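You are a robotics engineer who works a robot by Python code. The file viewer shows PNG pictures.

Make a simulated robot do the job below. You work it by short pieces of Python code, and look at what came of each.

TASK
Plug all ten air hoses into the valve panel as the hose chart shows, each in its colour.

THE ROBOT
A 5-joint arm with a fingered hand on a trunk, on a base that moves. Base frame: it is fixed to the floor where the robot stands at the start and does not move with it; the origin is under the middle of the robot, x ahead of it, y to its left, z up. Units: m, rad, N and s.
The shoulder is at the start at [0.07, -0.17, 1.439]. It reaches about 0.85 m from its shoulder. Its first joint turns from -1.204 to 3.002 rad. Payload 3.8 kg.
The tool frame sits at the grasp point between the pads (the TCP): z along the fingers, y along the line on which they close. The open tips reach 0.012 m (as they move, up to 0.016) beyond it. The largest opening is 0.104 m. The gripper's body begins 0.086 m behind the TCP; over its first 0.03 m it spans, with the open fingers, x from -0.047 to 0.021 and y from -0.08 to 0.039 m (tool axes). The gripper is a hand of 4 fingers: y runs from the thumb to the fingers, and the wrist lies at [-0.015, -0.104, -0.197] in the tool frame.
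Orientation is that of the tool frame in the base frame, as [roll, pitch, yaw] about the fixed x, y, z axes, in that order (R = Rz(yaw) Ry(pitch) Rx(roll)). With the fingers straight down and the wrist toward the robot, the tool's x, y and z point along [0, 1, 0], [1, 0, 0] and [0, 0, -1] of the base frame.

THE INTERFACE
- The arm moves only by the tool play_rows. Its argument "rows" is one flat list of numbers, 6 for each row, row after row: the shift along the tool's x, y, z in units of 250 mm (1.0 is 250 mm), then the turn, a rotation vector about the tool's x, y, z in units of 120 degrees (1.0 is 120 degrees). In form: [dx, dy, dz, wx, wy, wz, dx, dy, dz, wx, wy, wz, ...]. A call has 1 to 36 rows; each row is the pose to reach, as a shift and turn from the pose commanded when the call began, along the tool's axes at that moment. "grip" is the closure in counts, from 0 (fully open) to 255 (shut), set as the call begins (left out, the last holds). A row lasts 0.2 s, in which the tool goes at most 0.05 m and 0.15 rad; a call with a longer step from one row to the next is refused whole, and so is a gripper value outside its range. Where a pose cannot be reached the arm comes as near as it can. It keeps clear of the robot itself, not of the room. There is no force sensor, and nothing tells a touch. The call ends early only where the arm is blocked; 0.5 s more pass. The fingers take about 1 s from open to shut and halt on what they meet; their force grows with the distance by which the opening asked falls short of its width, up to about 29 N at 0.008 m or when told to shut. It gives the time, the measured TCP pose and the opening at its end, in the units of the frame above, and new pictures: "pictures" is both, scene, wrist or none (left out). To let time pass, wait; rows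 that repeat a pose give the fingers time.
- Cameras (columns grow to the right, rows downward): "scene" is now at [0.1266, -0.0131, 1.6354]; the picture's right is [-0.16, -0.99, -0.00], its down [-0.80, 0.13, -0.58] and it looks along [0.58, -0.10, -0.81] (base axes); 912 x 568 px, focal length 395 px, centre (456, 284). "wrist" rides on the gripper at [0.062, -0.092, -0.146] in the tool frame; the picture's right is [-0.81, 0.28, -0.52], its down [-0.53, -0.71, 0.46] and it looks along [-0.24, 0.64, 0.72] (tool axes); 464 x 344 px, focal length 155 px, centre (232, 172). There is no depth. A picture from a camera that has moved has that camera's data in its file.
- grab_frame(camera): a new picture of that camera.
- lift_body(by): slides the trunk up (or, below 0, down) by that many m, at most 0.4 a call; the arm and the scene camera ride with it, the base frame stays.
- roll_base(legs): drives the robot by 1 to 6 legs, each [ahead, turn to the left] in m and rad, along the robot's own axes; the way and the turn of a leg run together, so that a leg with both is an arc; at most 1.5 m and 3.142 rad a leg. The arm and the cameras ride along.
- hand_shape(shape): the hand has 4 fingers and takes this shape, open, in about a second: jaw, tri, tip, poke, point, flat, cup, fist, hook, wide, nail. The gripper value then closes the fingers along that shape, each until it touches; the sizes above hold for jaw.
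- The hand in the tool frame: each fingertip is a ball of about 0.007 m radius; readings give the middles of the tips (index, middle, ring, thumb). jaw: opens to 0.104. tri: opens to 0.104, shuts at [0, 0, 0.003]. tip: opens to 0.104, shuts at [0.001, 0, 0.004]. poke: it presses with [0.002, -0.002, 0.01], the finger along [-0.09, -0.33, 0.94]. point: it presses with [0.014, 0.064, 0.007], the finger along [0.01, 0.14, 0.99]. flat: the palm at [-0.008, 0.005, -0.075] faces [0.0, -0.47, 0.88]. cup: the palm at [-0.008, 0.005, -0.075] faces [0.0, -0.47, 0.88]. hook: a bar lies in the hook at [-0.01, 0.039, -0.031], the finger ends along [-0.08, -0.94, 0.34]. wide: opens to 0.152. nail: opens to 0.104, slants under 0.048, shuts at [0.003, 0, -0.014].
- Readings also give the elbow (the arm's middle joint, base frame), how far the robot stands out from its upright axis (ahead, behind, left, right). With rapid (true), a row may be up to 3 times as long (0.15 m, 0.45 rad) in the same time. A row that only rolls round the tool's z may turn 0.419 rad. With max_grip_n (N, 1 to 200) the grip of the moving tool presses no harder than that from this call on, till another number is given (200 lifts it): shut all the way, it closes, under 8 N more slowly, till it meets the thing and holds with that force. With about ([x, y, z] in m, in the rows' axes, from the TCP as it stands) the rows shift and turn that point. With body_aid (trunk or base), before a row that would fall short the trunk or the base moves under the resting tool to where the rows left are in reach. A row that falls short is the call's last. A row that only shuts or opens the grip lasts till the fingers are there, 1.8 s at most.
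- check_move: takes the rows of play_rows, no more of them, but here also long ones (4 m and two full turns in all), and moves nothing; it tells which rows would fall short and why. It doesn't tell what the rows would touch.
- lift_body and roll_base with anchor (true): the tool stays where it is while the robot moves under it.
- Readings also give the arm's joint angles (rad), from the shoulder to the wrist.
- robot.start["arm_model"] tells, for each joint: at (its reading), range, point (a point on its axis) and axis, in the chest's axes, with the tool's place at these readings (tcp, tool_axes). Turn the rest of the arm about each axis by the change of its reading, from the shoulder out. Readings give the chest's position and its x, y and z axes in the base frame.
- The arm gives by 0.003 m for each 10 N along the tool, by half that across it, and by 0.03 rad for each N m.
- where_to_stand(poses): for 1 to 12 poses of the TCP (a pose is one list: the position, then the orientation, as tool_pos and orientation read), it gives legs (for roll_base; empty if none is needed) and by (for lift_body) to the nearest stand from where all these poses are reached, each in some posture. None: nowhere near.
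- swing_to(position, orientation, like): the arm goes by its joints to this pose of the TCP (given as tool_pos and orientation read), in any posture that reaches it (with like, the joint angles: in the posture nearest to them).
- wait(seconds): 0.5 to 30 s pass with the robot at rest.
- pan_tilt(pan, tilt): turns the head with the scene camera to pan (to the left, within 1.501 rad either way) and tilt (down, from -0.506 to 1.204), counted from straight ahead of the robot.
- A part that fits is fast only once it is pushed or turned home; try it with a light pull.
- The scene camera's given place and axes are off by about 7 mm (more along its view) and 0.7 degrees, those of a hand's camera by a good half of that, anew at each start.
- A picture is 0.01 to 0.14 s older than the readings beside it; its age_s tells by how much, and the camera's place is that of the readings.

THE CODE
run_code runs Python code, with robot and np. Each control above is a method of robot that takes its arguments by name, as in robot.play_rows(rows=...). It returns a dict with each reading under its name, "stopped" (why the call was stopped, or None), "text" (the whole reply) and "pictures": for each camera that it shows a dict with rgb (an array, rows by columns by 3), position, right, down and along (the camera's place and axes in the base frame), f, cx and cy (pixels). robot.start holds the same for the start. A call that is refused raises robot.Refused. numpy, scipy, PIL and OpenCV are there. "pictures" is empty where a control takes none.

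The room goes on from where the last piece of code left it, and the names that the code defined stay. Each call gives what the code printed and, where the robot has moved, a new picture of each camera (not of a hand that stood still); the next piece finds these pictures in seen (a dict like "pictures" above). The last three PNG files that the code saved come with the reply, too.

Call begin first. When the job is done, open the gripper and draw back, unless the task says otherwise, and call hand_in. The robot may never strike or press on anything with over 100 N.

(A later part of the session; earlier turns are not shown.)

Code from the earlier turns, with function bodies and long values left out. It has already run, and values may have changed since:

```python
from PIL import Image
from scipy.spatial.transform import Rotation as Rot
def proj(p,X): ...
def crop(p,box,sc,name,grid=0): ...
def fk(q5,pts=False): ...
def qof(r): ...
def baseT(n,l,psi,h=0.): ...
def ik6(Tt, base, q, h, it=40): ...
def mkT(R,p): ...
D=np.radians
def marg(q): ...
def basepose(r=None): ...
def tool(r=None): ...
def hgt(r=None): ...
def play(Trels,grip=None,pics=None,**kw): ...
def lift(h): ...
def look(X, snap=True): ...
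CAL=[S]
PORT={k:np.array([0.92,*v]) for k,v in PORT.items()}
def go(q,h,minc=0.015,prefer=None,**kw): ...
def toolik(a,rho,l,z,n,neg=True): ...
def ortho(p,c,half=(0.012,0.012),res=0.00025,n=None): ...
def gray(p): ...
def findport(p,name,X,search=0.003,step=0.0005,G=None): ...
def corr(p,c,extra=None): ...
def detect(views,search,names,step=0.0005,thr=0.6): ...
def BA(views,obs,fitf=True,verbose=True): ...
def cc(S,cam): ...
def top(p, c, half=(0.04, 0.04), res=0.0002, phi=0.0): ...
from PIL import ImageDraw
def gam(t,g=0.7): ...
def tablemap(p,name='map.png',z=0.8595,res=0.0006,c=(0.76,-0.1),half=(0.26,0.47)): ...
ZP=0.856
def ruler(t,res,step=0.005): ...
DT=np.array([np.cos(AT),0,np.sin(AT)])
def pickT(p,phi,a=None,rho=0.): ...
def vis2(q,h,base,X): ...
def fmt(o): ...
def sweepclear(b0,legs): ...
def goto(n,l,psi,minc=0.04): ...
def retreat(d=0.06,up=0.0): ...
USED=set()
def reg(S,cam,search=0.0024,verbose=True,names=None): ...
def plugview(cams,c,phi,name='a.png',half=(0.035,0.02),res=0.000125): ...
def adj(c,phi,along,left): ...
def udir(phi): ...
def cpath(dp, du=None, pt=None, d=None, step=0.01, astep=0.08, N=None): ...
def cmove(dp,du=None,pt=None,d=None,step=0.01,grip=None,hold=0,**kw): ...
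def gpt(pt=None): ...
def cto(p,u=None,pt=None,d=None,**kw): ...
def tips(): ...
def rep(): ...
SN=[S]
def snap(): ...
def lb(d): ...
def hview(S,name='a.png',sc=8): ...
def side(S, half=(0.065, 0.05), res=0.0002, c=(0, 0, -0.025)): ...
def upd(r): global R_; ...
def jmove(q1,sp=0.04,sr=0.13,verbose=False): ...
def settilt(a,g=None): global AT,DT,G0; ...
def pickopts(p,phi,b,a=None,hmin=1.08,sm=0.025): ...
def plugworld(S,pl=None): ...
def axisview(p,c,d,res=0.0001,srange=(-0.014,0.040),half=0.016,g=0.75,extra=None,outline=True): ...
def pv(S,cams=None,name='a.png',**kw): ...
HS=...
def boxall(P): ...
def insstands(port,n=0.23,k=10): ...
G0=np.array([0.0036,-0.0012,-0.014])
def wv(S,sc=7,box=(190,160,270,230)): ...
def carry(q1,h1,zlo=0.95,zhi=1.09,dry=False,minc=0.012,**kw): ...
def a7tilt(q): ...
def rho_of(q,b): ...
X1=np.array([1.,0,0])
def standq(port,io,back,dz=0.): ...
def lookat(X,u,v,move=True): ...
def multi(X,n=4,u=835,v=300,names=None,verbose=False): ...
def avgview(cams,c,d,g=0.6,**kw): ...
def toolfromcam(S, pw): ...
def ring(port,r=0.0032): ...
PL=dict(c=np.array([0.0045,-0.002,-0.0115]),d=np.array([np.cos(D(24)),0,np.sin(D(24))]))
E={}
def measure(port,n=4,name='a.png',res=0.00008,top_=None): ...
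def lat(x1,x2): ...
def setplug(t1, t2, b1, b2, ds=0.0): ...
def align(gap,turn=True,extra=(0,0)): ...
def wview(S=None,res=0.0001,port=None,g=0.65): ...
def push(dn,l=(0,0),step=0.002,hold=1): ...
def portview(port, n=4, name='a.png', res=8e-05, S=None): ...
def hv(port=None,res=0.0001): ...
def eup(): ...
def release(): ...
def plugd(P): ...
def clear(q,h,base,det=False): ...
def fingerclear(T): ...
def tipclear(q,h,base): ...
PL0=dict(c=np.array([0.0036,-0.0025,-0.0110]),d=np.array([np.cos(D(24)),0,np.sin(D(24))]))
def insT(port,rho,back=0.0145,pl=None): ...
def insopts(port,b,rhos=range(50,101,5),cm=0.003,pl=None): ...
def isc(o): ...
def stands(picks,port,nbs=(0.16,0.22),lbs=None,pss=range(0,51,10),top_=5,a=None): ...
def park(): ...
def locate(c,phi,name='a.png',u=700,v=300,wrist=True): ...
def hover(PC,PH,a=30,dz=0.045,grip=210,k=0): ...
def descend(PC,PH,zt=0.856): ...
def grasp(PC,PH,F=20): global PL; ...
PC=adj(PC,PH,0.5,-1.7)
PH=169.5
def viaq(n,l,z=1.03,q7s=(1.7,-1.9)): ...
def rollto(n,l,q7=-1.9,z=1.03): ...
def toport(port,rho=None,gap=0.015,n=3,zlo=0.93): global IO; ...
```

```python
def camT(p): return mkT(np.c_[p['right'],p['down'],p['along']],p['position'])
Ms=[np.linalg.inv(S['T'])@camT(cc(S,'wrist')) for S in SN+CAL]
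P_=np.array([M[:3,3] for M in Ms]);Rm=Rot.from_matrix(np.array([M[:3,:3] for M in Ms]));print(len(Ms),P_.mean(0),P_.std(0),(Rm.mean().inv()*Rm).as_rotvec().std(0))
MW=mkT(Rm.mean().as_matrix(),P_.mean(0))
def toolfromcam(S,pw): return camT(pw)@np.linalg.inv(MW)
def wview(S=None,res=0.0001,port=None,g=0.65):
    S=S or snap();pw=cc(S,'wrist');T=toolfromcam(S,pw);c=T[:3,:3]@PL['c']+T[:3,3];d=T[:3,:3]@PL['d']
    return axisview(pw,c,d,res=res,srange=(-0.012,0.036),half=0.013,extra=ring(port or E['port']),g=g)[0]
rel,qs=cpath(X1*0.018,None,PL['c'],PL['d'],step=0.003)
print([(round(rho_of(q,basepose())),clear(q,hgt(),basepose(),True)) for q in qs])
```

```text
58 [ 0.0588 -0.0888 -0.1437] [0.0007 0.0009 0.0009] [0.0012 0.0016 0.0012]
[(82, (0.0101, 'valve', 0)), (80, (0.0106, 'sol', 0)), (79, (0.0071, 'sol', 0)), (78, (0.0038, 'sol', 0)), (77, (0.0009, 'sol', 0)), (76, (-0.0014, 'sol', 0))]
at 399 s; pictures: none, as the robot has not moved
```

```python
def cambox(S,lo,hi,sc=8):
    p=cc(S,'scene');M=S['T']@MW;C=np.array([[x,y,z] for x in(lo[0],hi[0]) for y in(lo[1],hi[1]) for z in(lo[2],hi[2])])@M[:3,:3].T+M[:3,3]
    uv=proj(p,C);u,v=uv.mean(0).astype(int);im=crop(gam(p['rgb'],0.65),(u-28,v-28,u+28,v+28),sc,None);d=ImageDraw.Draw(im);P=(uv-[u-28,v-28]+.5)*sc
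    for i in range(8):
        for j in(1,2,4):
            if not i&j: d.line([tuple(P[i]),tuple(P[i+j])],fill=(0,255,0) if j!=1 else (255,255,0))
    return np.array(im)
ALL=SN+CAL;cand=[]
for i,S_ in enumerate(ALL):
    p=cc(S_,'scene');M=S_['T']@MW;v=p['position']-M[:3,3];L=np.linalg.norm(v);uv=proj(p,M[:3,3])
    if 40<uv[0]<870 and 40<uv[1]<530 and -v@p['along']>0: cand.append((i,round(L,2),np.round(M[:3,:3].T@v/L,1).tolist()))
pick=[];
for c_ in sorted(cand,key=lambda c:c[1]):
    if all(np.linalg.norm(np.array(c_[2])-np.array(p[2]))>0.3 for p in pick): pick.append(c_)
print(pick)
ims=[cambox(ALL[c_[0]],(-0.012,-0.012,-0.04),(0.012,0.012,0)) for c_ in pick[:8]];ims+=[ims[0]*0]*(8-len(ims))
Image.fromarray(np.vstack([np.hstack(ims[:4]),np.hstack(ims[4:])])).save('a.png')
```

```text
[(4, np.float64(0.46), [-0.8, -0.4, -0.5]), (7, np.float64(0.49), [-0.2, -0.3, -0.9]), (46, np.float64(0.49), [-0.4, -0.8, -0.4]), (0, np.float64(0.54), [-0.5, -0.1, -0.9]), (45, np.float64(0.54), [-0.1, -0.7, -0.7]), (5, np.float64(0.56), [-0.5, -0.4, -0.8]), (57, np.float64(0.58), [0.6, 0.5, -0.6]), (21, np.float64(0.65), [0.5, -0.6, -0.6]), (22, np.float64(0.7), [0.9, 0.1, -0.4]), (55, np.float64(0.7), [0.7, 0.7, -0.3]), (19, np.float64(0.77), [0.4, 0.7, 0.6]), (25, np.float64(0.77), [0.4, 0.9, -0.1])]
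at 399 s; pictures: a.png
```

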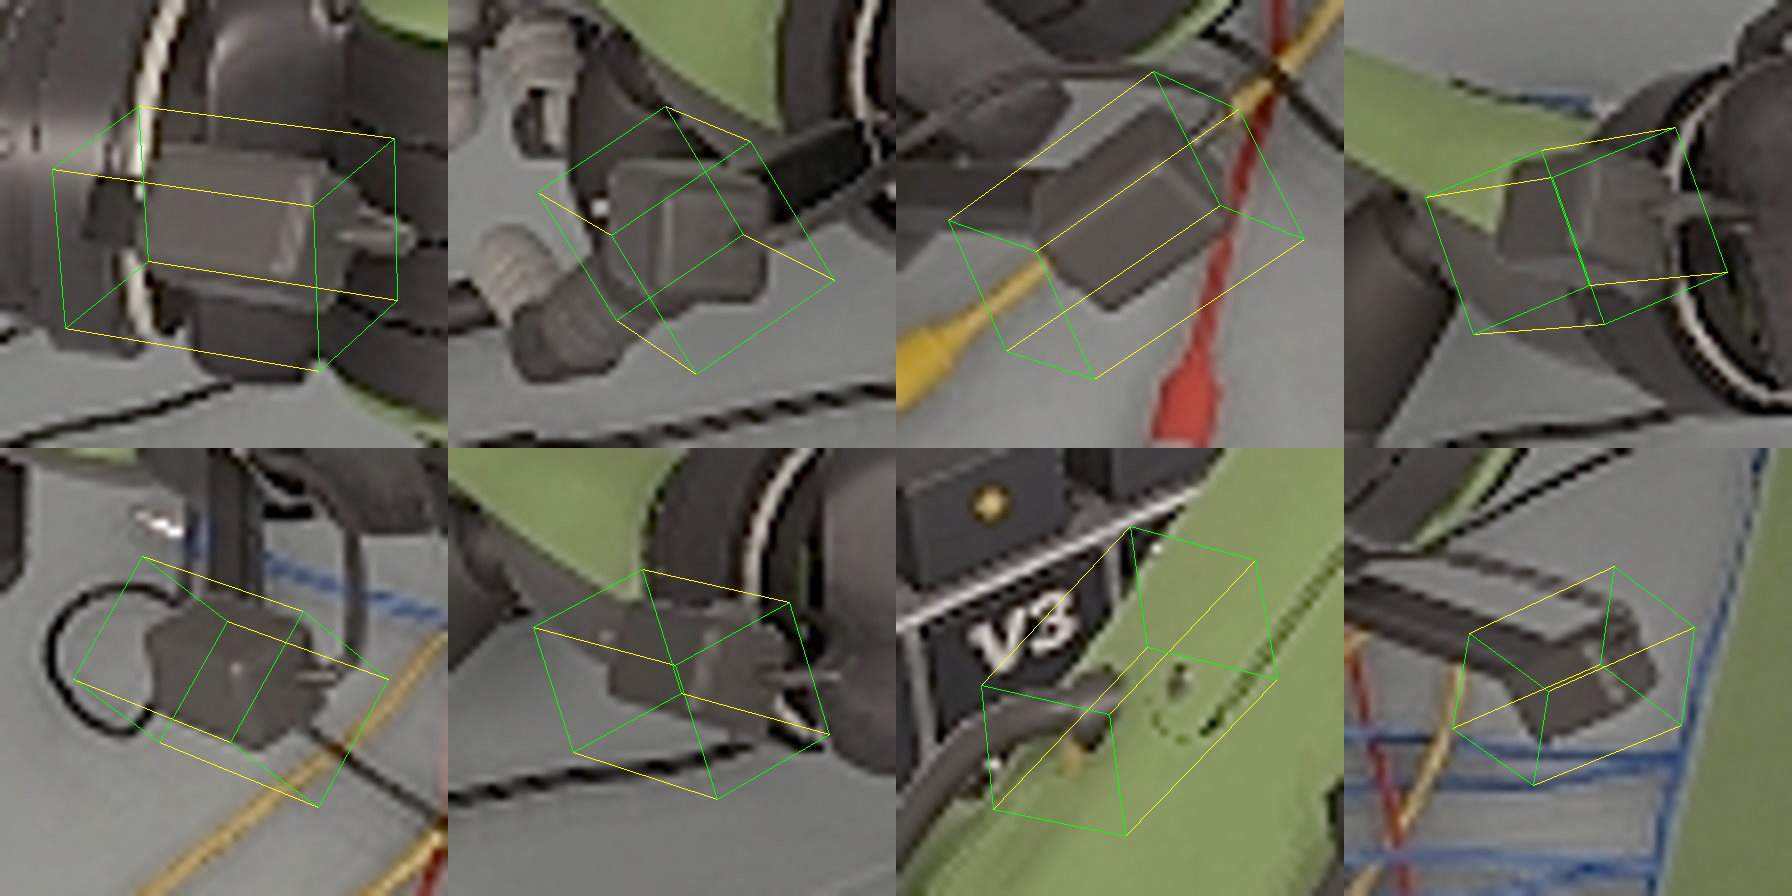

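```python
HS=np.vstack([[[0.0622,-0.0978,-0.1538,0.0135],[0.066,-0.108,-0.1653,0.0135]],HS[1:]])
print([(round(rho_of(q,basepose())),clear(q,hgt(),basepose(),True)) for q in qs])
S=E['S'];Tw=toolfromcam(S,E['pw']);Ti=np.linalg.inv(Tw)
tp=E['c']+0.0032*E['d']+lat(1.1,0.3);PL['c']=Ti[:3,:3]@tp+Ti[:3,3];print(PL)
def insert(gap,l=(0,0),steps=(0.004,0.004,0.003,0.003),name='a.png'):
    ims=[];push(gap+0.001,l);ims.append(wview())
    for dn in steps:
        push(dn);ims.append(wview())
    if name: Image.fromarray(np.hstack(ims)).save(name)
if min(clear(q,hgt(),basepose()) for q in qs[:5])>0.002: insert(0.0034,(0.4,0.1),(0.003,0.003,0.003,0.003))
```

```text
[(82, (0.0181, 'valve', 0)), (80, (0.0183, 'valve', 0)), (79, (0.0165, 'sol', 0)), (78, (0.0128, 'sol', 0)), (77, (0.0091, 'sol', 0)), (76, (0.0057, 'sol', 0))]
{'c': array([ 0.0026, -0.0023, -0.011 ]), 'd': array([ 0.9304, -0.0398,  0.3644])}
tip by reading [ 0.5 -1.5 -0.9] w 0.0031 tips [ 0.0043  0.0085 -0.0124  0.0038 -0.011  -0.0148]
tip by reading [ 3.8 -0.4 -0.4] w 0.0031 tips [ 0.0032  0.0091 -0.0118  0.0012 -0.011  -0.015 ]
tip by reading [ 5.7 -0.2 -0.9] w 0.0029 tips [ 0.0032  0.0091 -0.0118  0.0006 -0.0112 -0.0153]
tip by reading [7.3 0.5 0. ] w 0.003 tips [ 0.0032  0.0091 -0.0118  0.0006 -0.0112 -0.0153]
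tip by reading [ 9.7  0.3 -0.6] w 0.0032 tips [ 0.0032  0.0091 -0.0118  0.0001 -0.0116 -0.0157]
at 405 s; pictures: scene, wrist, a.png
```

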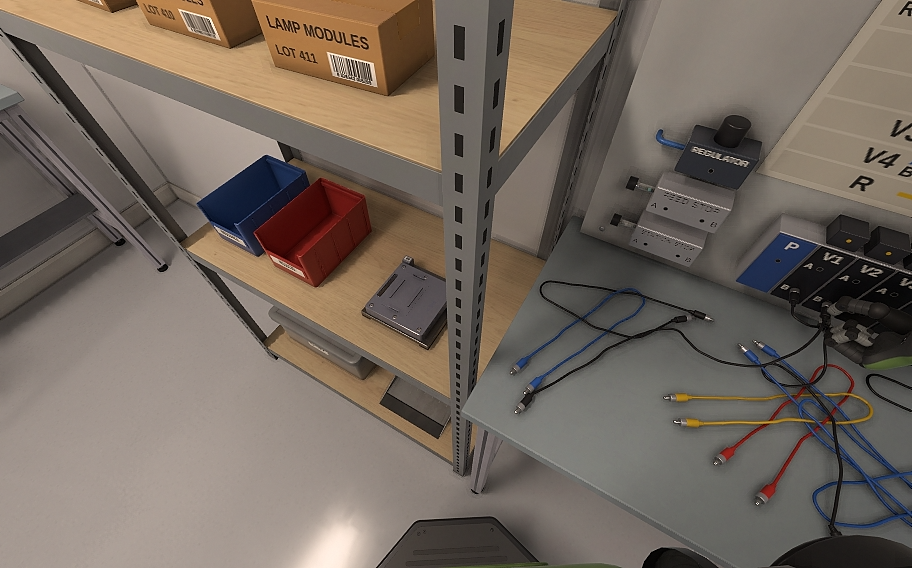

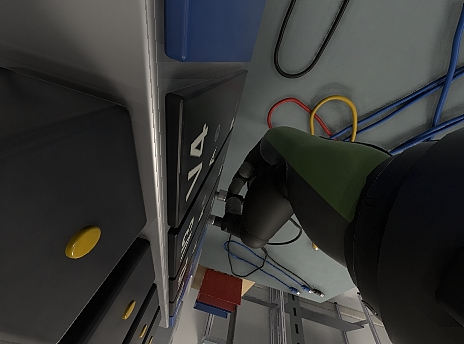

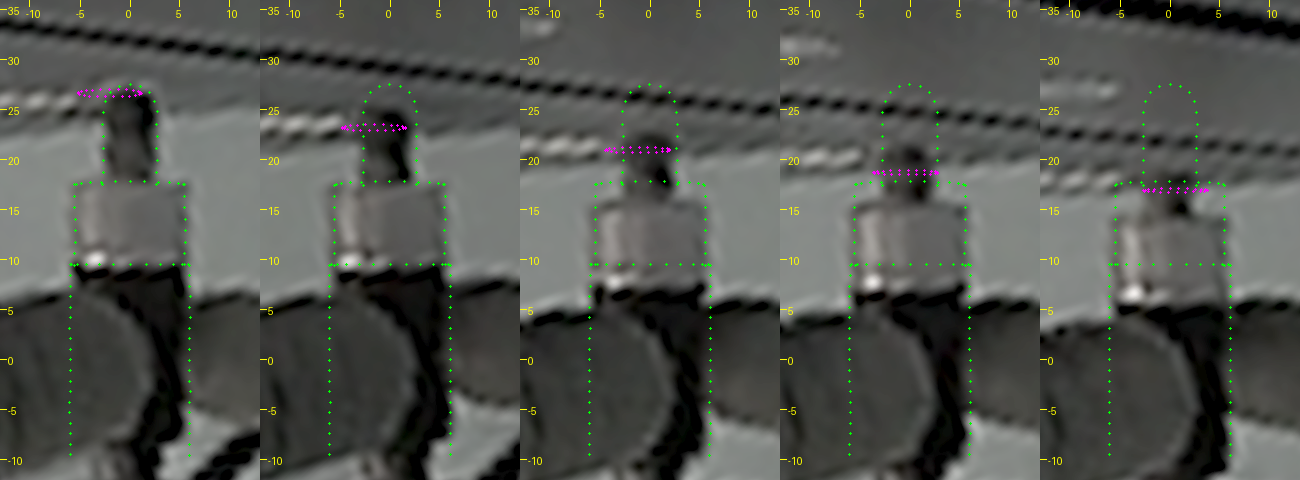

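```python
def more(steps,l=(0,0),name='a.png'):
    ims=[]
    for i,dn in enumerate(steps):
        push(dn,l if i==0 else (0,0));ims.append(wview())
    Image.fromarray(np.hstack(ims)).save(name);print(clear(qof(R_),hgt(),basepose(),True))
more((0.002,0.002,0.0015))
```

```text
tip by reading [12.2 -1.4 -1. ] w 0.0029 tips [ 0.0032  0.0091 -0.0118  0.0001 -0.0116 -0.0157]
tip by reading [13.5 -1.7 -0.9] w 0.0033 tips [ 0.0032  0.0091 -0.0118 -0.0009 -0.0109 -0.015 ]
tip by reading [14.2 -1.  -0.4] w 0.0033 tips [ 0.0032  0.0091 -0.0118 -0.0009 -0.0109 -0.015 ]
(0.0047, 'sol', 0)
at 407 s; pictures: scene, wrist, a.png
```

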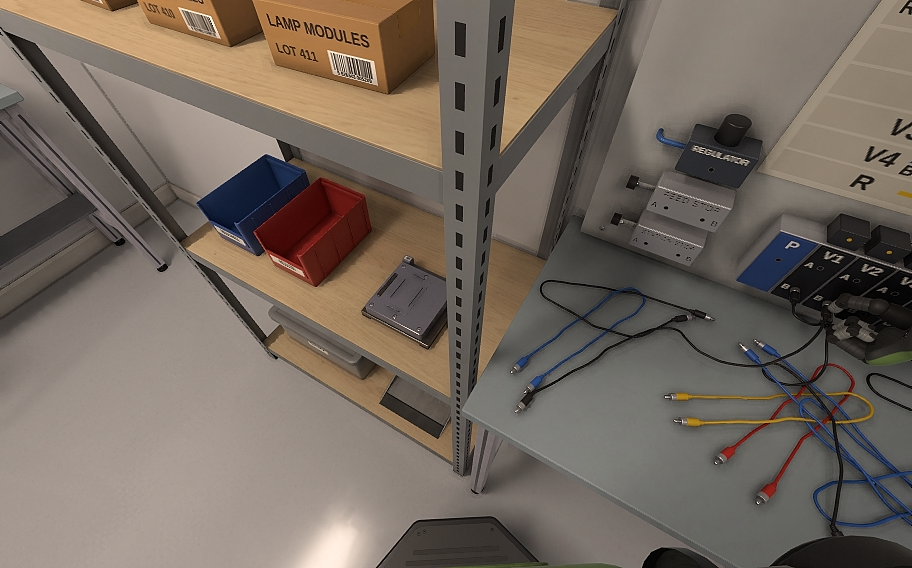

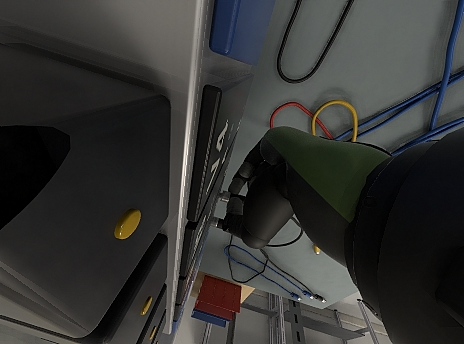

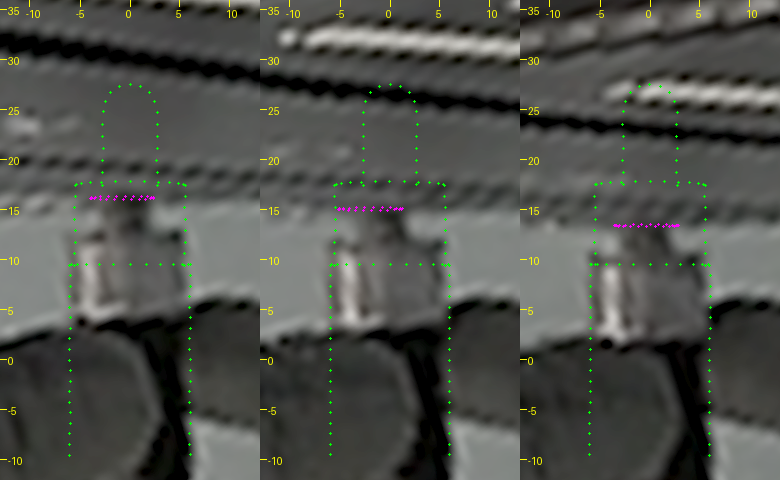

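```python
GC=np.array([0.0033,-0.0012,-0.0142])
def dvec(a): return np.array([np.cos(D(a)),0,np.sin(D(a))])
push(-0.004);play([np.eye(4)],grip=207);i0=hv()
def regrip(short,a=32,s=-0.0145):
    port=E['port'];tgt=PORT[port]+[-0.0175-short+s,0,0]
    cmove([tgt[0]-gpt(GC)[0],0,0],None,GC,PL['d'],step=0.005)
    cto(tgt,X1,GC,dvec(a),step=0.003);e=tgt-gpt(GC)
    if np.linalg.norm(e)>0.0015: cmove(0.6*e,None,GC,dvec(a))
    PL['c']=GC-s*dvec(a);PL['d']=dvec(a)
    print('regrip off',np.round((gpt(GC)-tgt)*1e3,1),'rho %.0f'%rho_of(qof(R_),basepose()),clear(qof(R_),hgt(),basepose(),True))
regrip(0.003);a=portview('V2B',2,None,res=0.000116)
def hcat(ims):
    H=max(i.shape[0] for i in ims);return Image.fromarray(np.hstack([np.pad(i,((0,H-i.shape[0]),(0,0),(0,0))) for i in ims]))
hcat([i0,a]).save('a.png')
```

```text
tip by reading [13.5 -1.1  1.1] w 0.003 tips [ 0.0032  0.0091 -0.0118 -0.0007 -0.0106 -0.0152]
regrip off [0.2 1.  0.6] rho 101 (0.0445, 'table', 6)
at 416 s; pictures: scene, wrist, a.png
```

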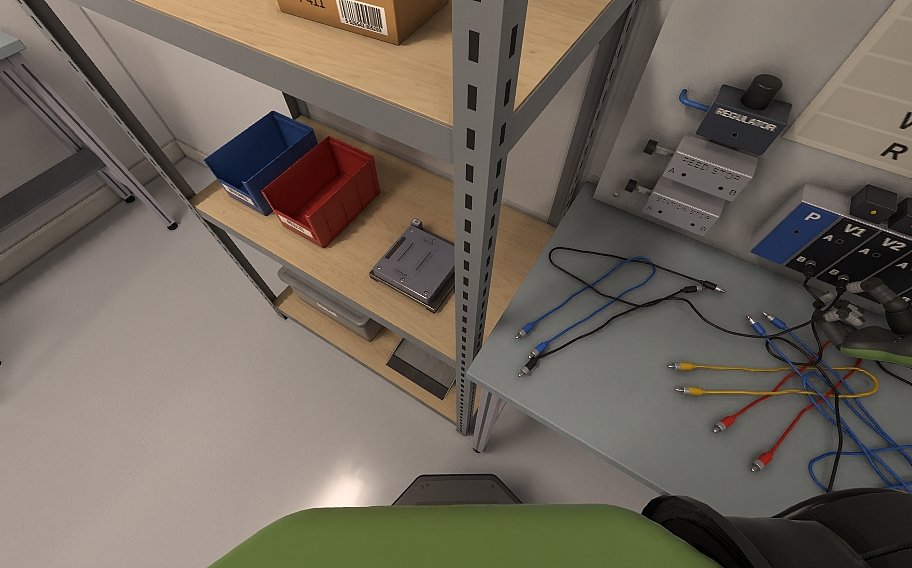

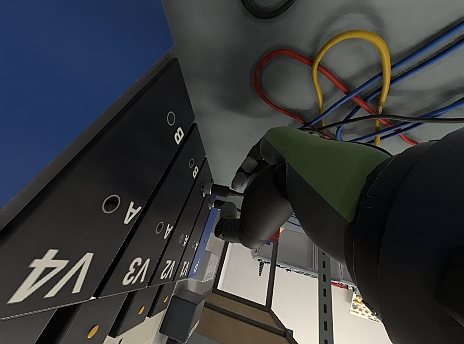

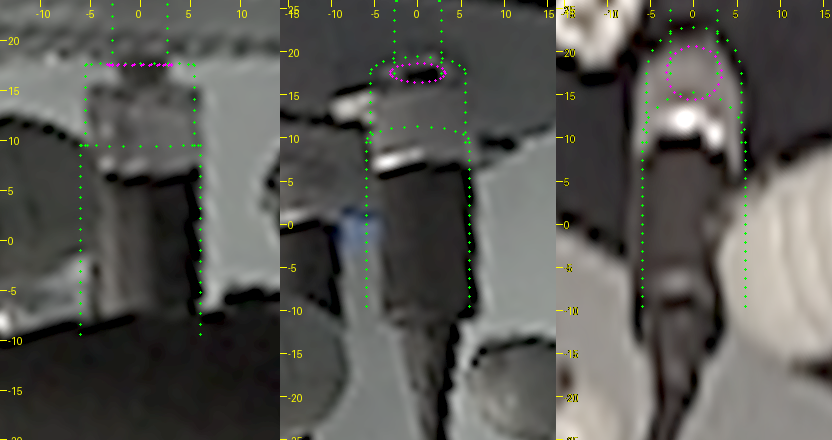

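```python
play([np.eye(4)],grip=255,max_grip_n=7);play([np.eye(4)]*3,grip=255,max_grip_n=20);rep();ims=[hv()]
for dn in(0.003,0.003,0.002,0.002):
    push(dn);ims.append(hv())
hcat(ims).save('a.png')
```

```text
G [ 0.8804 -0.0769  0.9443] phi -1.9 pitch -0.6 ytilt -79.3 h 1.260 w 0.0024 tips [ 0.0054  0.0074 -0.0142  0.0034 -0.0089 -0.0159] tipz [0.9356 0.9515]
tip by reading [ 8.  3. -1.] w 0.0012 tips [ 0.0054  0.0074 -0.0142  0.0013 -0.0069 -0.0154]
tip by reading [9.6 2.5 0.6] w 0.0022 tips [ 0.0047  0.0072 -0.0143  0.0023 -0.0064 -0.0174]
tip by reading [10.6  0.9 -0.7] w 0.0022 tips [ 0.0047  0.0072 -0.0143  0.0017 -0.0056 -0.0176]
tip by reading [10.   1.9 -1.6] w 0.0024 tips [ 0.0034  0.0068 -0.0155  0.0017 -0.0056 -0.0176]
at 423 s; pictures: scene, wrist, a.png
```

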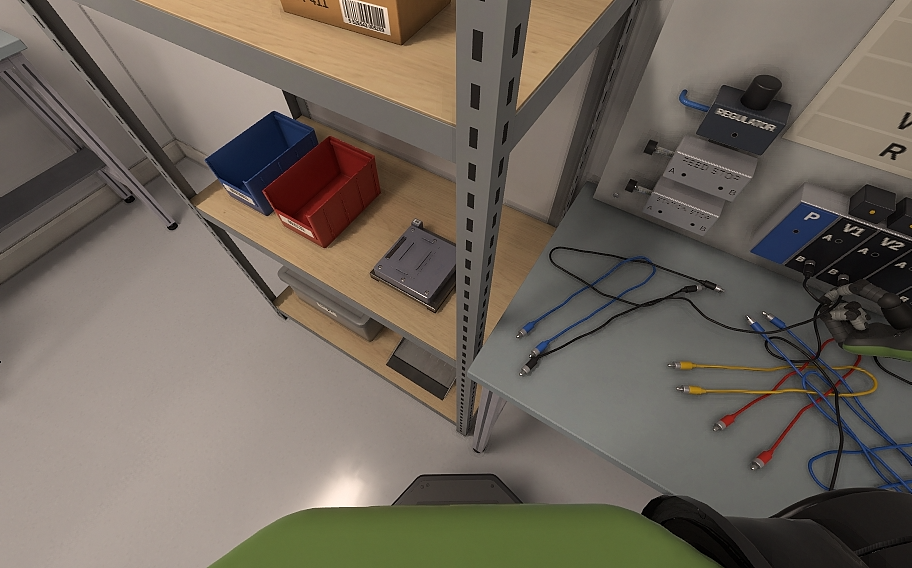

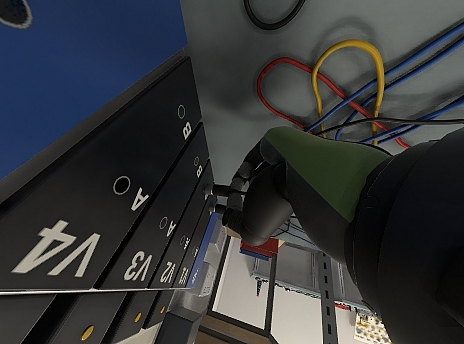

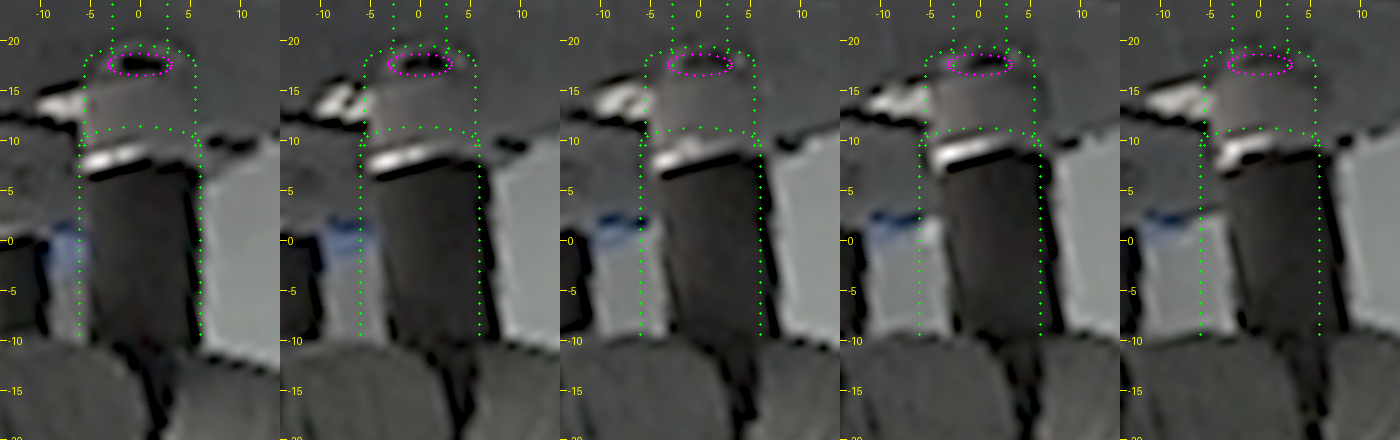

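```python
push(-0.005);portview('V2B',3);print(E['e1'],E['e2'],hgt())
```

```text
tip by reading [10.8  1.3 -0.1] w 0.002 tips [ 0.0034  0.0068 -0.0155  0.0017 -0.0056 -0.0176]
[ 0.     -0.412  -0.9112] [ 0.     -0.8407  0.5415] 1.2567
at 428 s; pictures: scene, wrist, a.png
```

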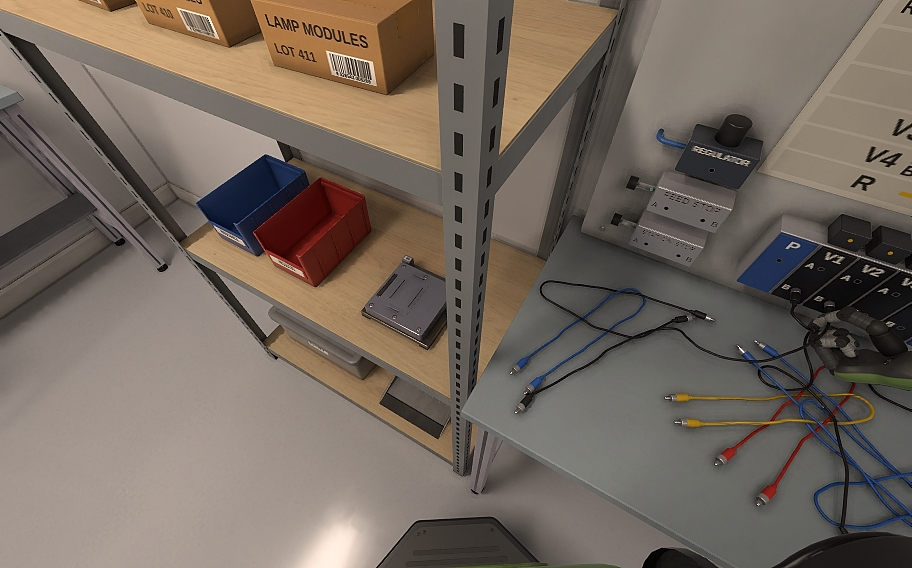

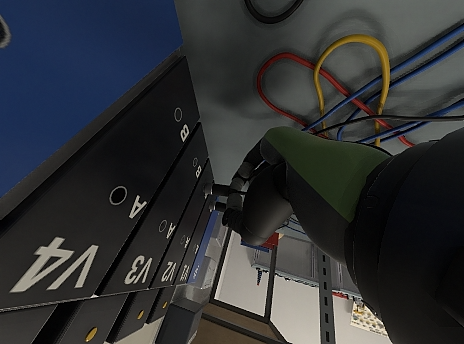

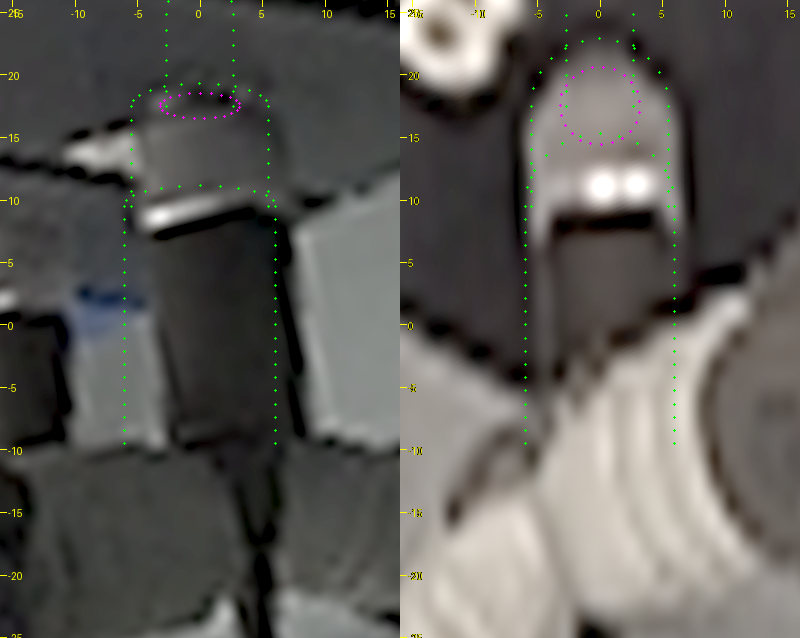

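```python
push(0,(-3.8,-0.5));ims=[hv()]
for dn in(0.002,0.002,0.002):
    push(dn);ims.append(hv())
hcat(ims).save('a.png')
```

```text
tip by reading [11.6  4.9  1.6] w 0.0018 tips [ 0.0034  0.0068 -0.0155  0.0017 -0.0056 -0.0176]
tip by reading [11.3  4.2  1.6] w 0.002 tips [ 0.0034  0.0068 -0.0155  0.0017 -0.0056 -0.0176]
tip by reading [14.   5.1  2.4] w 0.0024 tips [ 0.0034  0.0068 -0.0155  0.0017 -0.0056 -0.0176]
tip by reading [14.2  5.2  2.2] w 0.0024 tips [ 0.0034  0.0068 -0.0155  0.0009 -0.0044 -0.019 ]
at 431 s; pictures: scene, wrist, a.png
```

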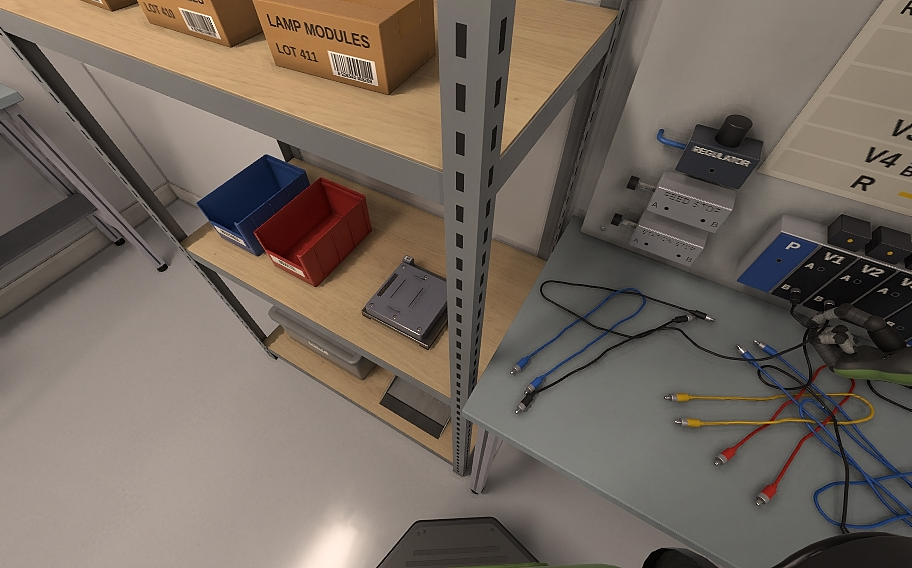

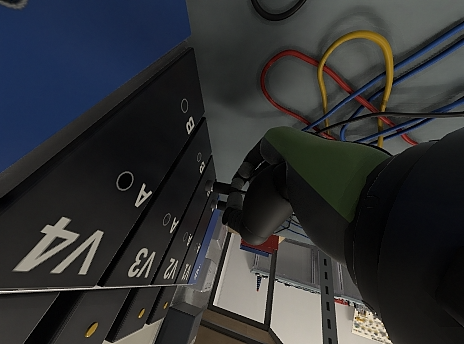

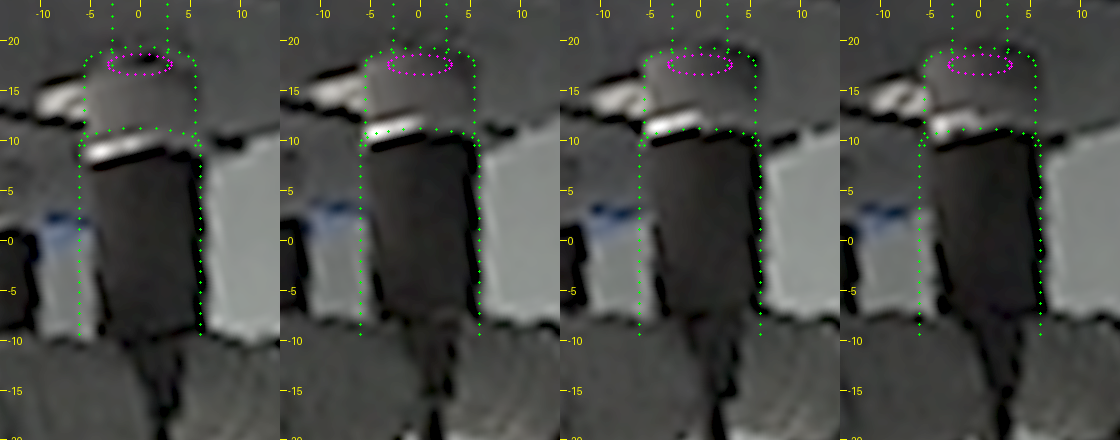

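```python
def finish(relax=0.006,name='a.png',n=2):
    port=E['port'];push(-relax);play([np.eye(4)]*3,grip=255,max_grip_n=7);push(-0.0025);i0=hv()
    release();USED.add(port);a=portview(port,n,None,res=0.000116);hcat([i0,a]).save(name)
def survey(name='map.png',res=0.0008,X=(0.75,-0.05,0.86)):
    look(X);S=snap();ps=reg(S,'scene',verbose=False);tablemap(ps,name,z=ZP,res=res);return S,ps
finish(0.007)
```

```text
tip by reading [10.9  4.6  2.7] w 0.0002 tips [ 0.0037  0.0038 -0.0147  0.0022 -0.0038 -0.0157]
tip by reading [9.4 4.4 4.1] w 0.0002 tips [ 0.004   0.004  -0.013   0.0016 -0.004  -0.0149]
at 441 s; pictures: scene, wrist, a.png
```

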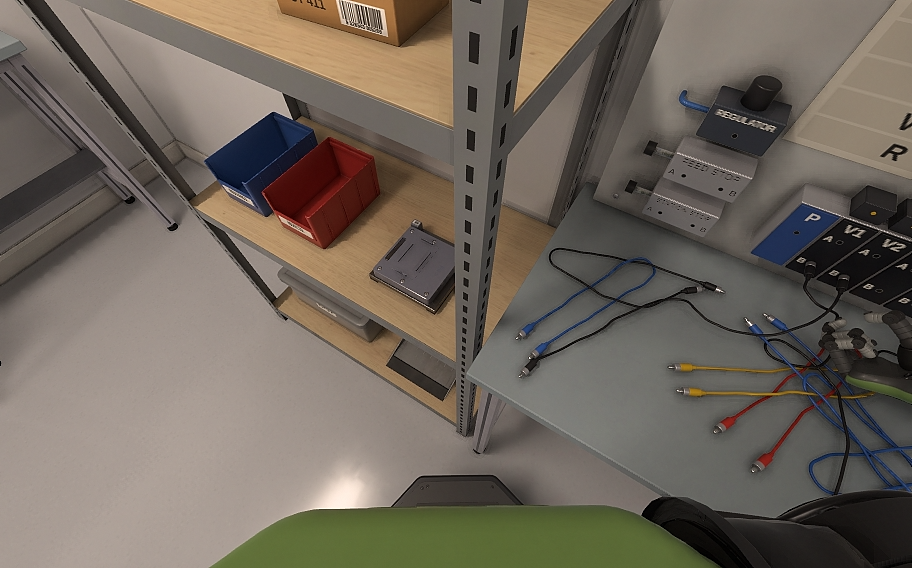

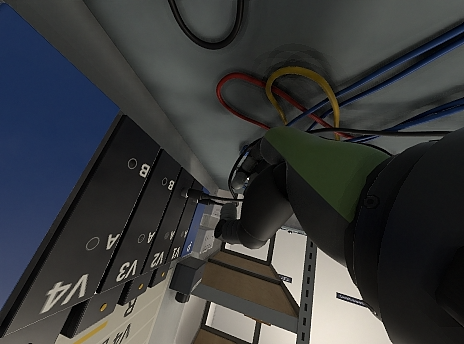

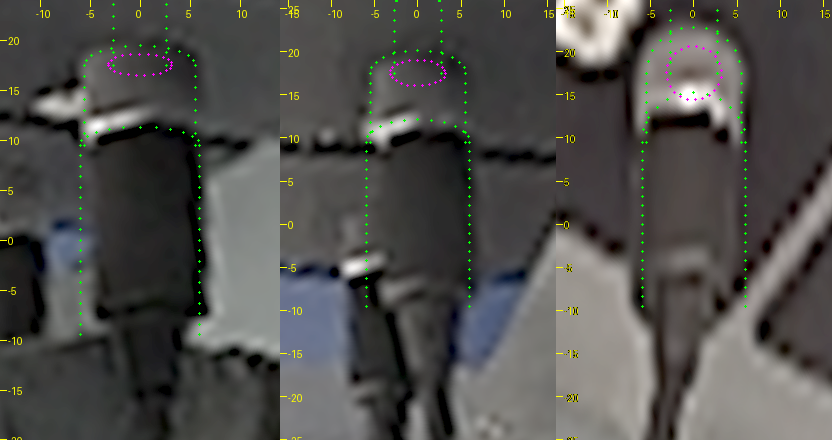

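```python
USED.discard('V2B')
cto(PORT['V2B']+[-0.03,-0.012,0.002],X1,GC,dvec(30),step=0.008)
regrip(0,30,0.0);ims=[hv()]
play([np.eye(4)],grip=255,max_grip_n=7);play([np.eye(4)]*3,grip=255,max_grip_n=15);rep();ims.append(hv())
push(0.004);ims.append(hv());push(-0.008);ims.append(hv());push(0.004);ims.append(hv())
hcat(ims).save('a.png')
```

```text
regrip off [-0.9  0.5 -1.6] rho 88 (0.0243, 'valve', 0)
G [ 0.8978 -0.0782  0.9432] phi 0.1 pitch 0.3 ytilt -88.1 h 1.258 w 0.0051 tips [ 0.0042  0.0091 -0.0133  0.003  -0.0115 -0.0156] tipz [0.9329 0.9535]
tip by reading [12.5  0.5 -1.6] w 0.0054 tips [ 0.0042  0.0091 -0.0133  0.0026 -0.0117 -0.0163]
tip by reading [ 9.1 -0.2 -1.2] w 0.0049 tips [ 0.0047  0.0071 -0.0133  0.0029 -0.0123 -0.0163]
tip by reading [ 8.5 -0.2 -0.9] w 0.005 tips [ 0.0047  0.0071 -0.0133  0.0029 -0.0123 -0.0163]
at 453 s; pictures: scene, wrist, a.png
```

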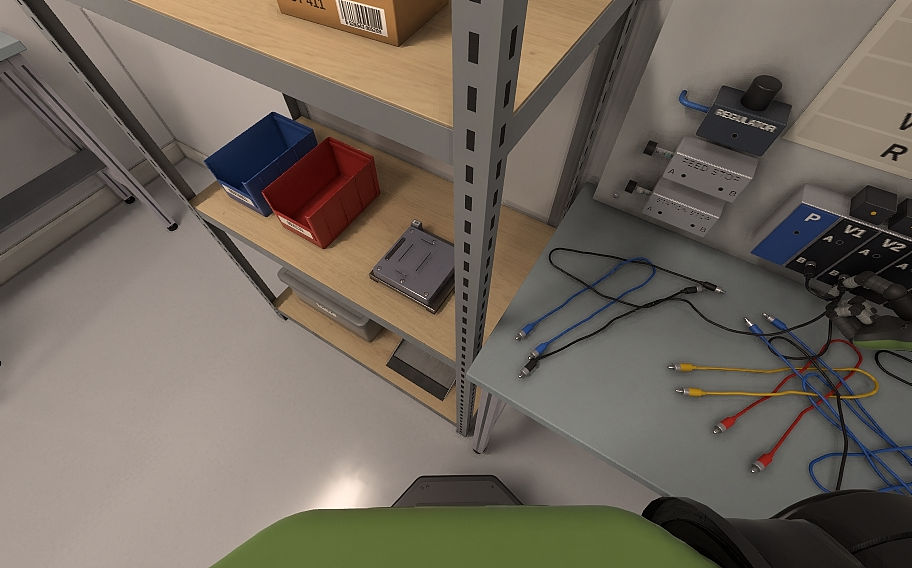

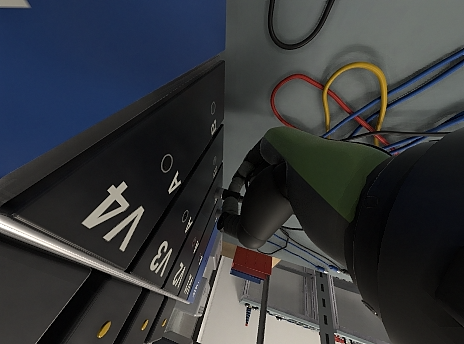

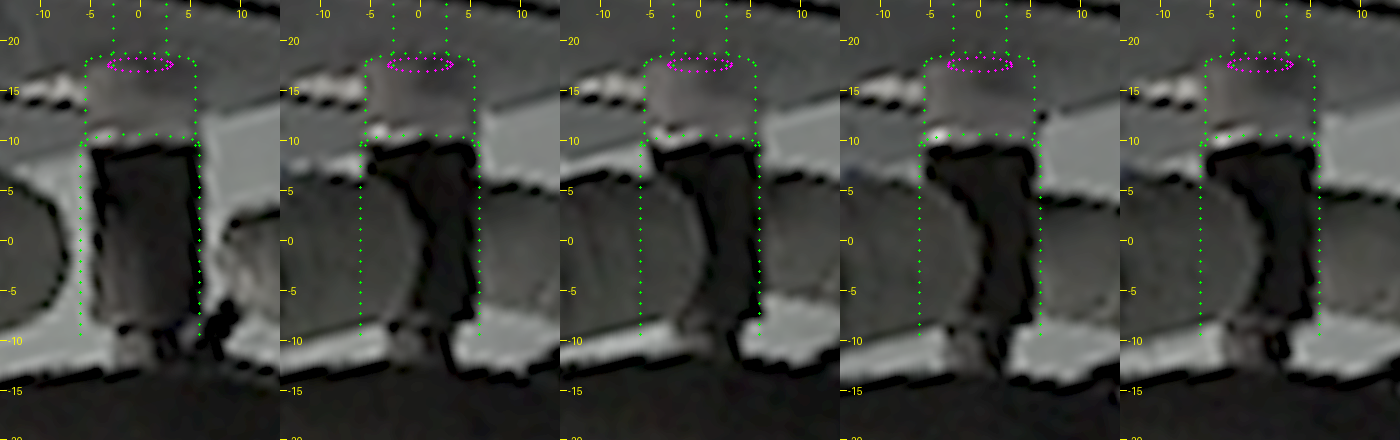

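```python
release();USED.add('V2B');cmove([-0.01,0,0.02]);lift(1.42);rep()
S,ps=survey(X=(0.7,0.1,0.86))
PC=np.array([0.595,0.25,ZP]);PH=160
plugview([ps],PC,PH,'a.png',half=(0.05,0.05),res=0.00016)
```

```text
G [ 0.8538 -0.1062  1.1219] phi -0.2 pitch -0.0 ytilt -64.9 h 1.421 w 0.0209 tips [ 0.0028  0.0163 -0.0144  0.0017 -0.0185 -0.0144] tipz [1.1061 1.1378]
at 463 s; pictures: scene, wrist, map.png, a.png
```

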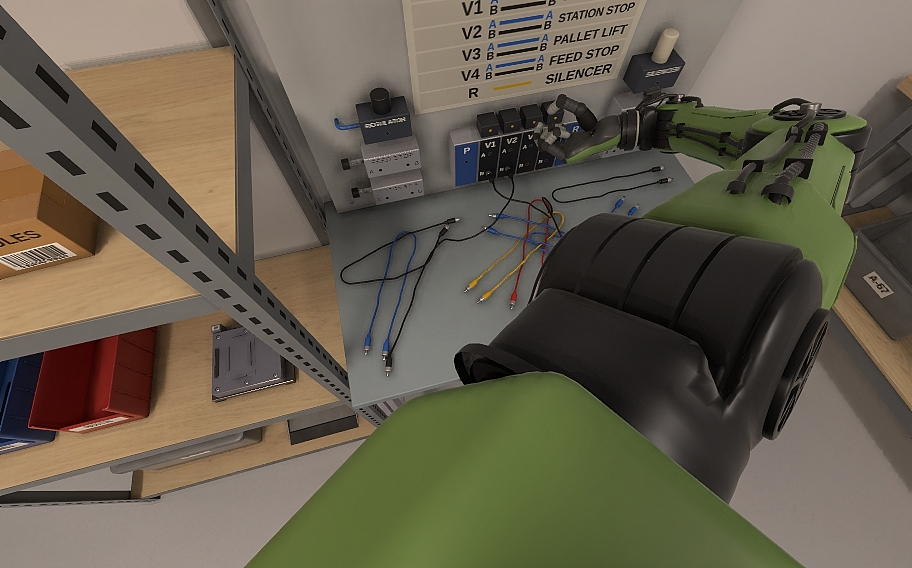

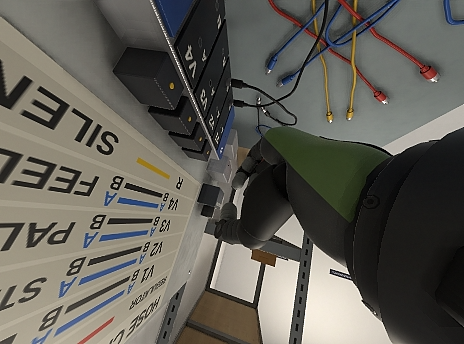

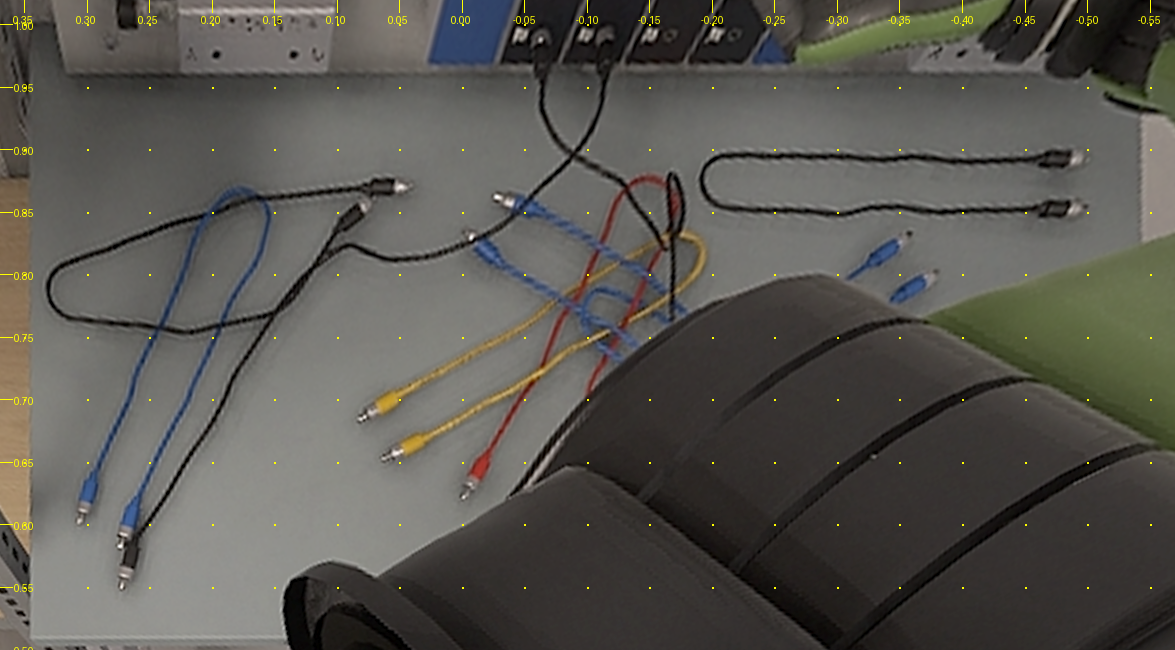

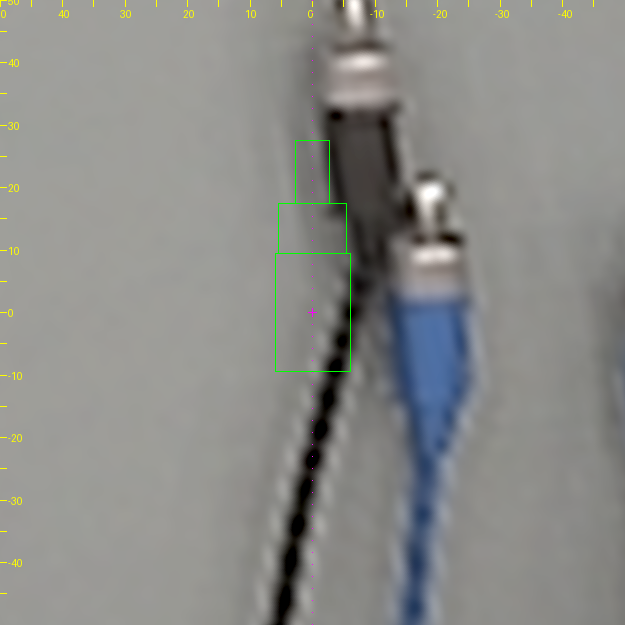

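```python
PC=adj(PC,PH,24.5,-8);PH=164;print(PC)
res=stands([(PC+[0,0,.002],PH,10),((0.63,0.15,ZP+.002),145,10),((0.63,0.15,ZP+.002),145,30)],'SB',nbs=(0.12,0.17,0.22),pss=range(10,61,5),top_=4)
res=stands([(PC+[0,0,.002],PH,10),((0.63,0.15,ZP+.002),145,10)],None,nbs=(0.17,0.22),lbs=np.arange(0.1,0.5,0.05),pss=range(10,61,10),top_=3)
```

```text
[0.5747 0.2659 0.856 ]
7.87 n 0.22 l 0.34 psi 20 | q=[-0.87  2.08  2.38 -0.09  1.42] h=1.176 c=0.05 m=0.137 s=0.086 | q=[-1.01  1.72  1.98  0.07  1.31] h=1.269 c=0.05 m=0.145 s=0.112 | q=[-1.    1.8   1.79  0.54  1.59] h=1.233 c=0.036 m=0.155 s=0.119 || rho=70 q=[-0.8   2.16  1.47  0.52 -1.71] h=1.148 c=0.024 fc=0.05 vis=8.156 m=0.348 s=0.087
7.87 n 0.17 l 0.24 psi 40 | q=[-0.93  1.86  2.28 -0.22  1.48] h=1.217 c=0.05 m=0.222 s=0.089 | q=[-1.    1.45  1.91 -0.04  1.33] h=1.312 c=0.05 m=0.15 s=0.099 | q=[-1.    1.51  1.72  0.43  1.6 ] h=1.283 c=0.036 m=0.147 s=0.119 || rho=75 q=[-0.86  1.8   1.36  0.43 -1.77] h=1.232 c=0.017 fc=0.05 vis=8.85 m=0.295 s=0.098
7.86 n 0.22 l 0.29 psi 30 | q=[-0.93  1.94  2.42 -0.26  1.41] h=1.197 c=0.05 m=0.098 s=0.08 | q=[-1.04  1.52  2.01 -0.04  1.25] h=1.299 c=0.05 m=0.116 s=0.103 | q=[-1.04  1.61  1.82  0.42  1.54] h=1.271 c=0.036 m=0.109 s=0.12 || rho=75 q=[-0.84  1.89  1.51  0.4  -1.81] h=1.217 c=0.017 fc=0.05 vis=10.257 m=0.316 s=0.1
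7.83 n 0.22 l 0.34 psi 25 | q=[-0.98  1.91  2.32 -0.13  1.29] h=1.219 c=0.05 m=0.167 s=0.093 | q=[-1.04  1.58  1.91  0.09  1.24] h=1.299 c=0.05 m=0.108 s=0.112 | q=[-1.05  1.67  1.73  0.55  1.52] h=1.263 c=0.036 m=0.103 s=0.12 || rho=70 q=[-0.88  2.01  1.44  0.46 -1.81] h=1.206 c=0.024 fc=0.05 vis=8.616 m=0.275 s=0.095
8.25 n 0.22 l 0.40 psi 10 | q=[-0.8   2.21  2.3   0.12  1.41] h=1.151 c=0.05 m=0.216 s=0.086 | q=[-0.95  1.92  1.91  0.25  1.37] h=1.232 c=0.05 m=0.199 s=0.112 || 
8.23 n 0.17 l 0.45 psi 10 | q=[-0.85  2.17  2.04  0.35  1.36] h=1.17 c=0.05 m=0.298 s=0.105 | q=[-0.92  1.96  1.67  0.5   1.42] h=1.207 c=0.05 m=0.231 s=0.107 || 
8.15 n 0.17 l 0.40 psi 10 | q=[-0.63  2.31  2.18  0.34  1.58] h=1.09 c=0.05 m=0.252 s=0.064 | q=[-0.87  2.03  1.83  0.37  1.51] h=1.187 c=0.05 m=0.286 s=0.106 ||
at 463 s; pictures: none, as the robot has not moved
```

```python
def level(Tt):
    # small correction to pose Tt with joints and trunk; returns the trunk height that goes with it
    b=basepose();h=hgt();q=qof(R_);Tm=baseT(*b,h)@fk(q);T=tool()
    Tg=mkT(Tt[:3,:3]@T[:3,:3].T@Tm[:3,:3],Tm[:3,3]+Tt[:3,3]-T[:3,3]);q2,h2,e=ik6(Tg,b,q,h);assert e<1e-3 and marg(q2)>0.026
    return np.linalg.inv(fk(q))@fk(q2),h2-h
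def descend(PC,PH,zt=0.856):
    lb(0.880-gpt()[2]);z1=gpt()[2]
    rel,dh=level(pickT([PC[0],PC[1],z1],D(PH)))
    if dh>0.003: lb(dh);dh=0
    play([rel]);z=(gpt()[2]+dh+z1+0.880)/3;lb(zt-z+dh);rep()
def grasp(PC,PH,F=20,zt=0.856):
    global PL
    descend(PC,PH,zt);i0=wv(snap(),5)
    play([np.eye(4)],grip=255,max_grip_n=5);rep()
    lb(0.012);i1=wv(snap(),5)
    play([np.eye(4)]*3,grip=255,max_grip_n=F);lb(0.02);rep();i2=wv(snap(),5)
    PL={k:v.copy() for k,v in PL0.items()}
    Image.fromarray(np.hstack([i0,i1,i2])).save('a.png');return R_['width']>0.002
def laydown(P,ph,a,k=0,zlo=0.885):
    settilt(a);oo=pickopts(np.array([P[0],P[1],ZP+0.002]),D(ph),basepose());assert oo;o=oo[k]
    assert carry(o['q'],o['h']+0.04,zlo=zlo,zhi=1.0,sp=0.025,sr=0.1,minc=0.004)
    lb(0.859-gpt()[2]);rep();play([np.eye(4)],grip=207);lb(0.05)
print(park());goto(0.2,0.31,28)
hover(PC+0.003*udir(PH),PH,10);locate(PC,PH,'b.png',u=456,v=420)
```

```text
NOTE: ["out of reach, approached as far as the arm can: row 9 (row 9: the arm can't take that pose from this posture; short by 0.015 m and 0.122 rad)"]
jmove off: at [-0.677  1.283  1.957 -0.117  1.005] wanted [-0.7  1.3  2.1 -0.3  1.4] dh 0.001
True
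t=480 base n 0.203 l 0.315 psi 27.7 h 1.419 q [-0.702  1.302  2.096 -0.293  1.401] tcp [0.7077 0.2208 1.0344] w 0.0209 out [0.451, 0.272, 0.309, 0.572]
q=[-0.94  1.94  2.33 -0.15  1.37] h=1.207 c=0.05 m=0.185 s=0.09
at 487 s; pictures: scene, wrist, b.png
```

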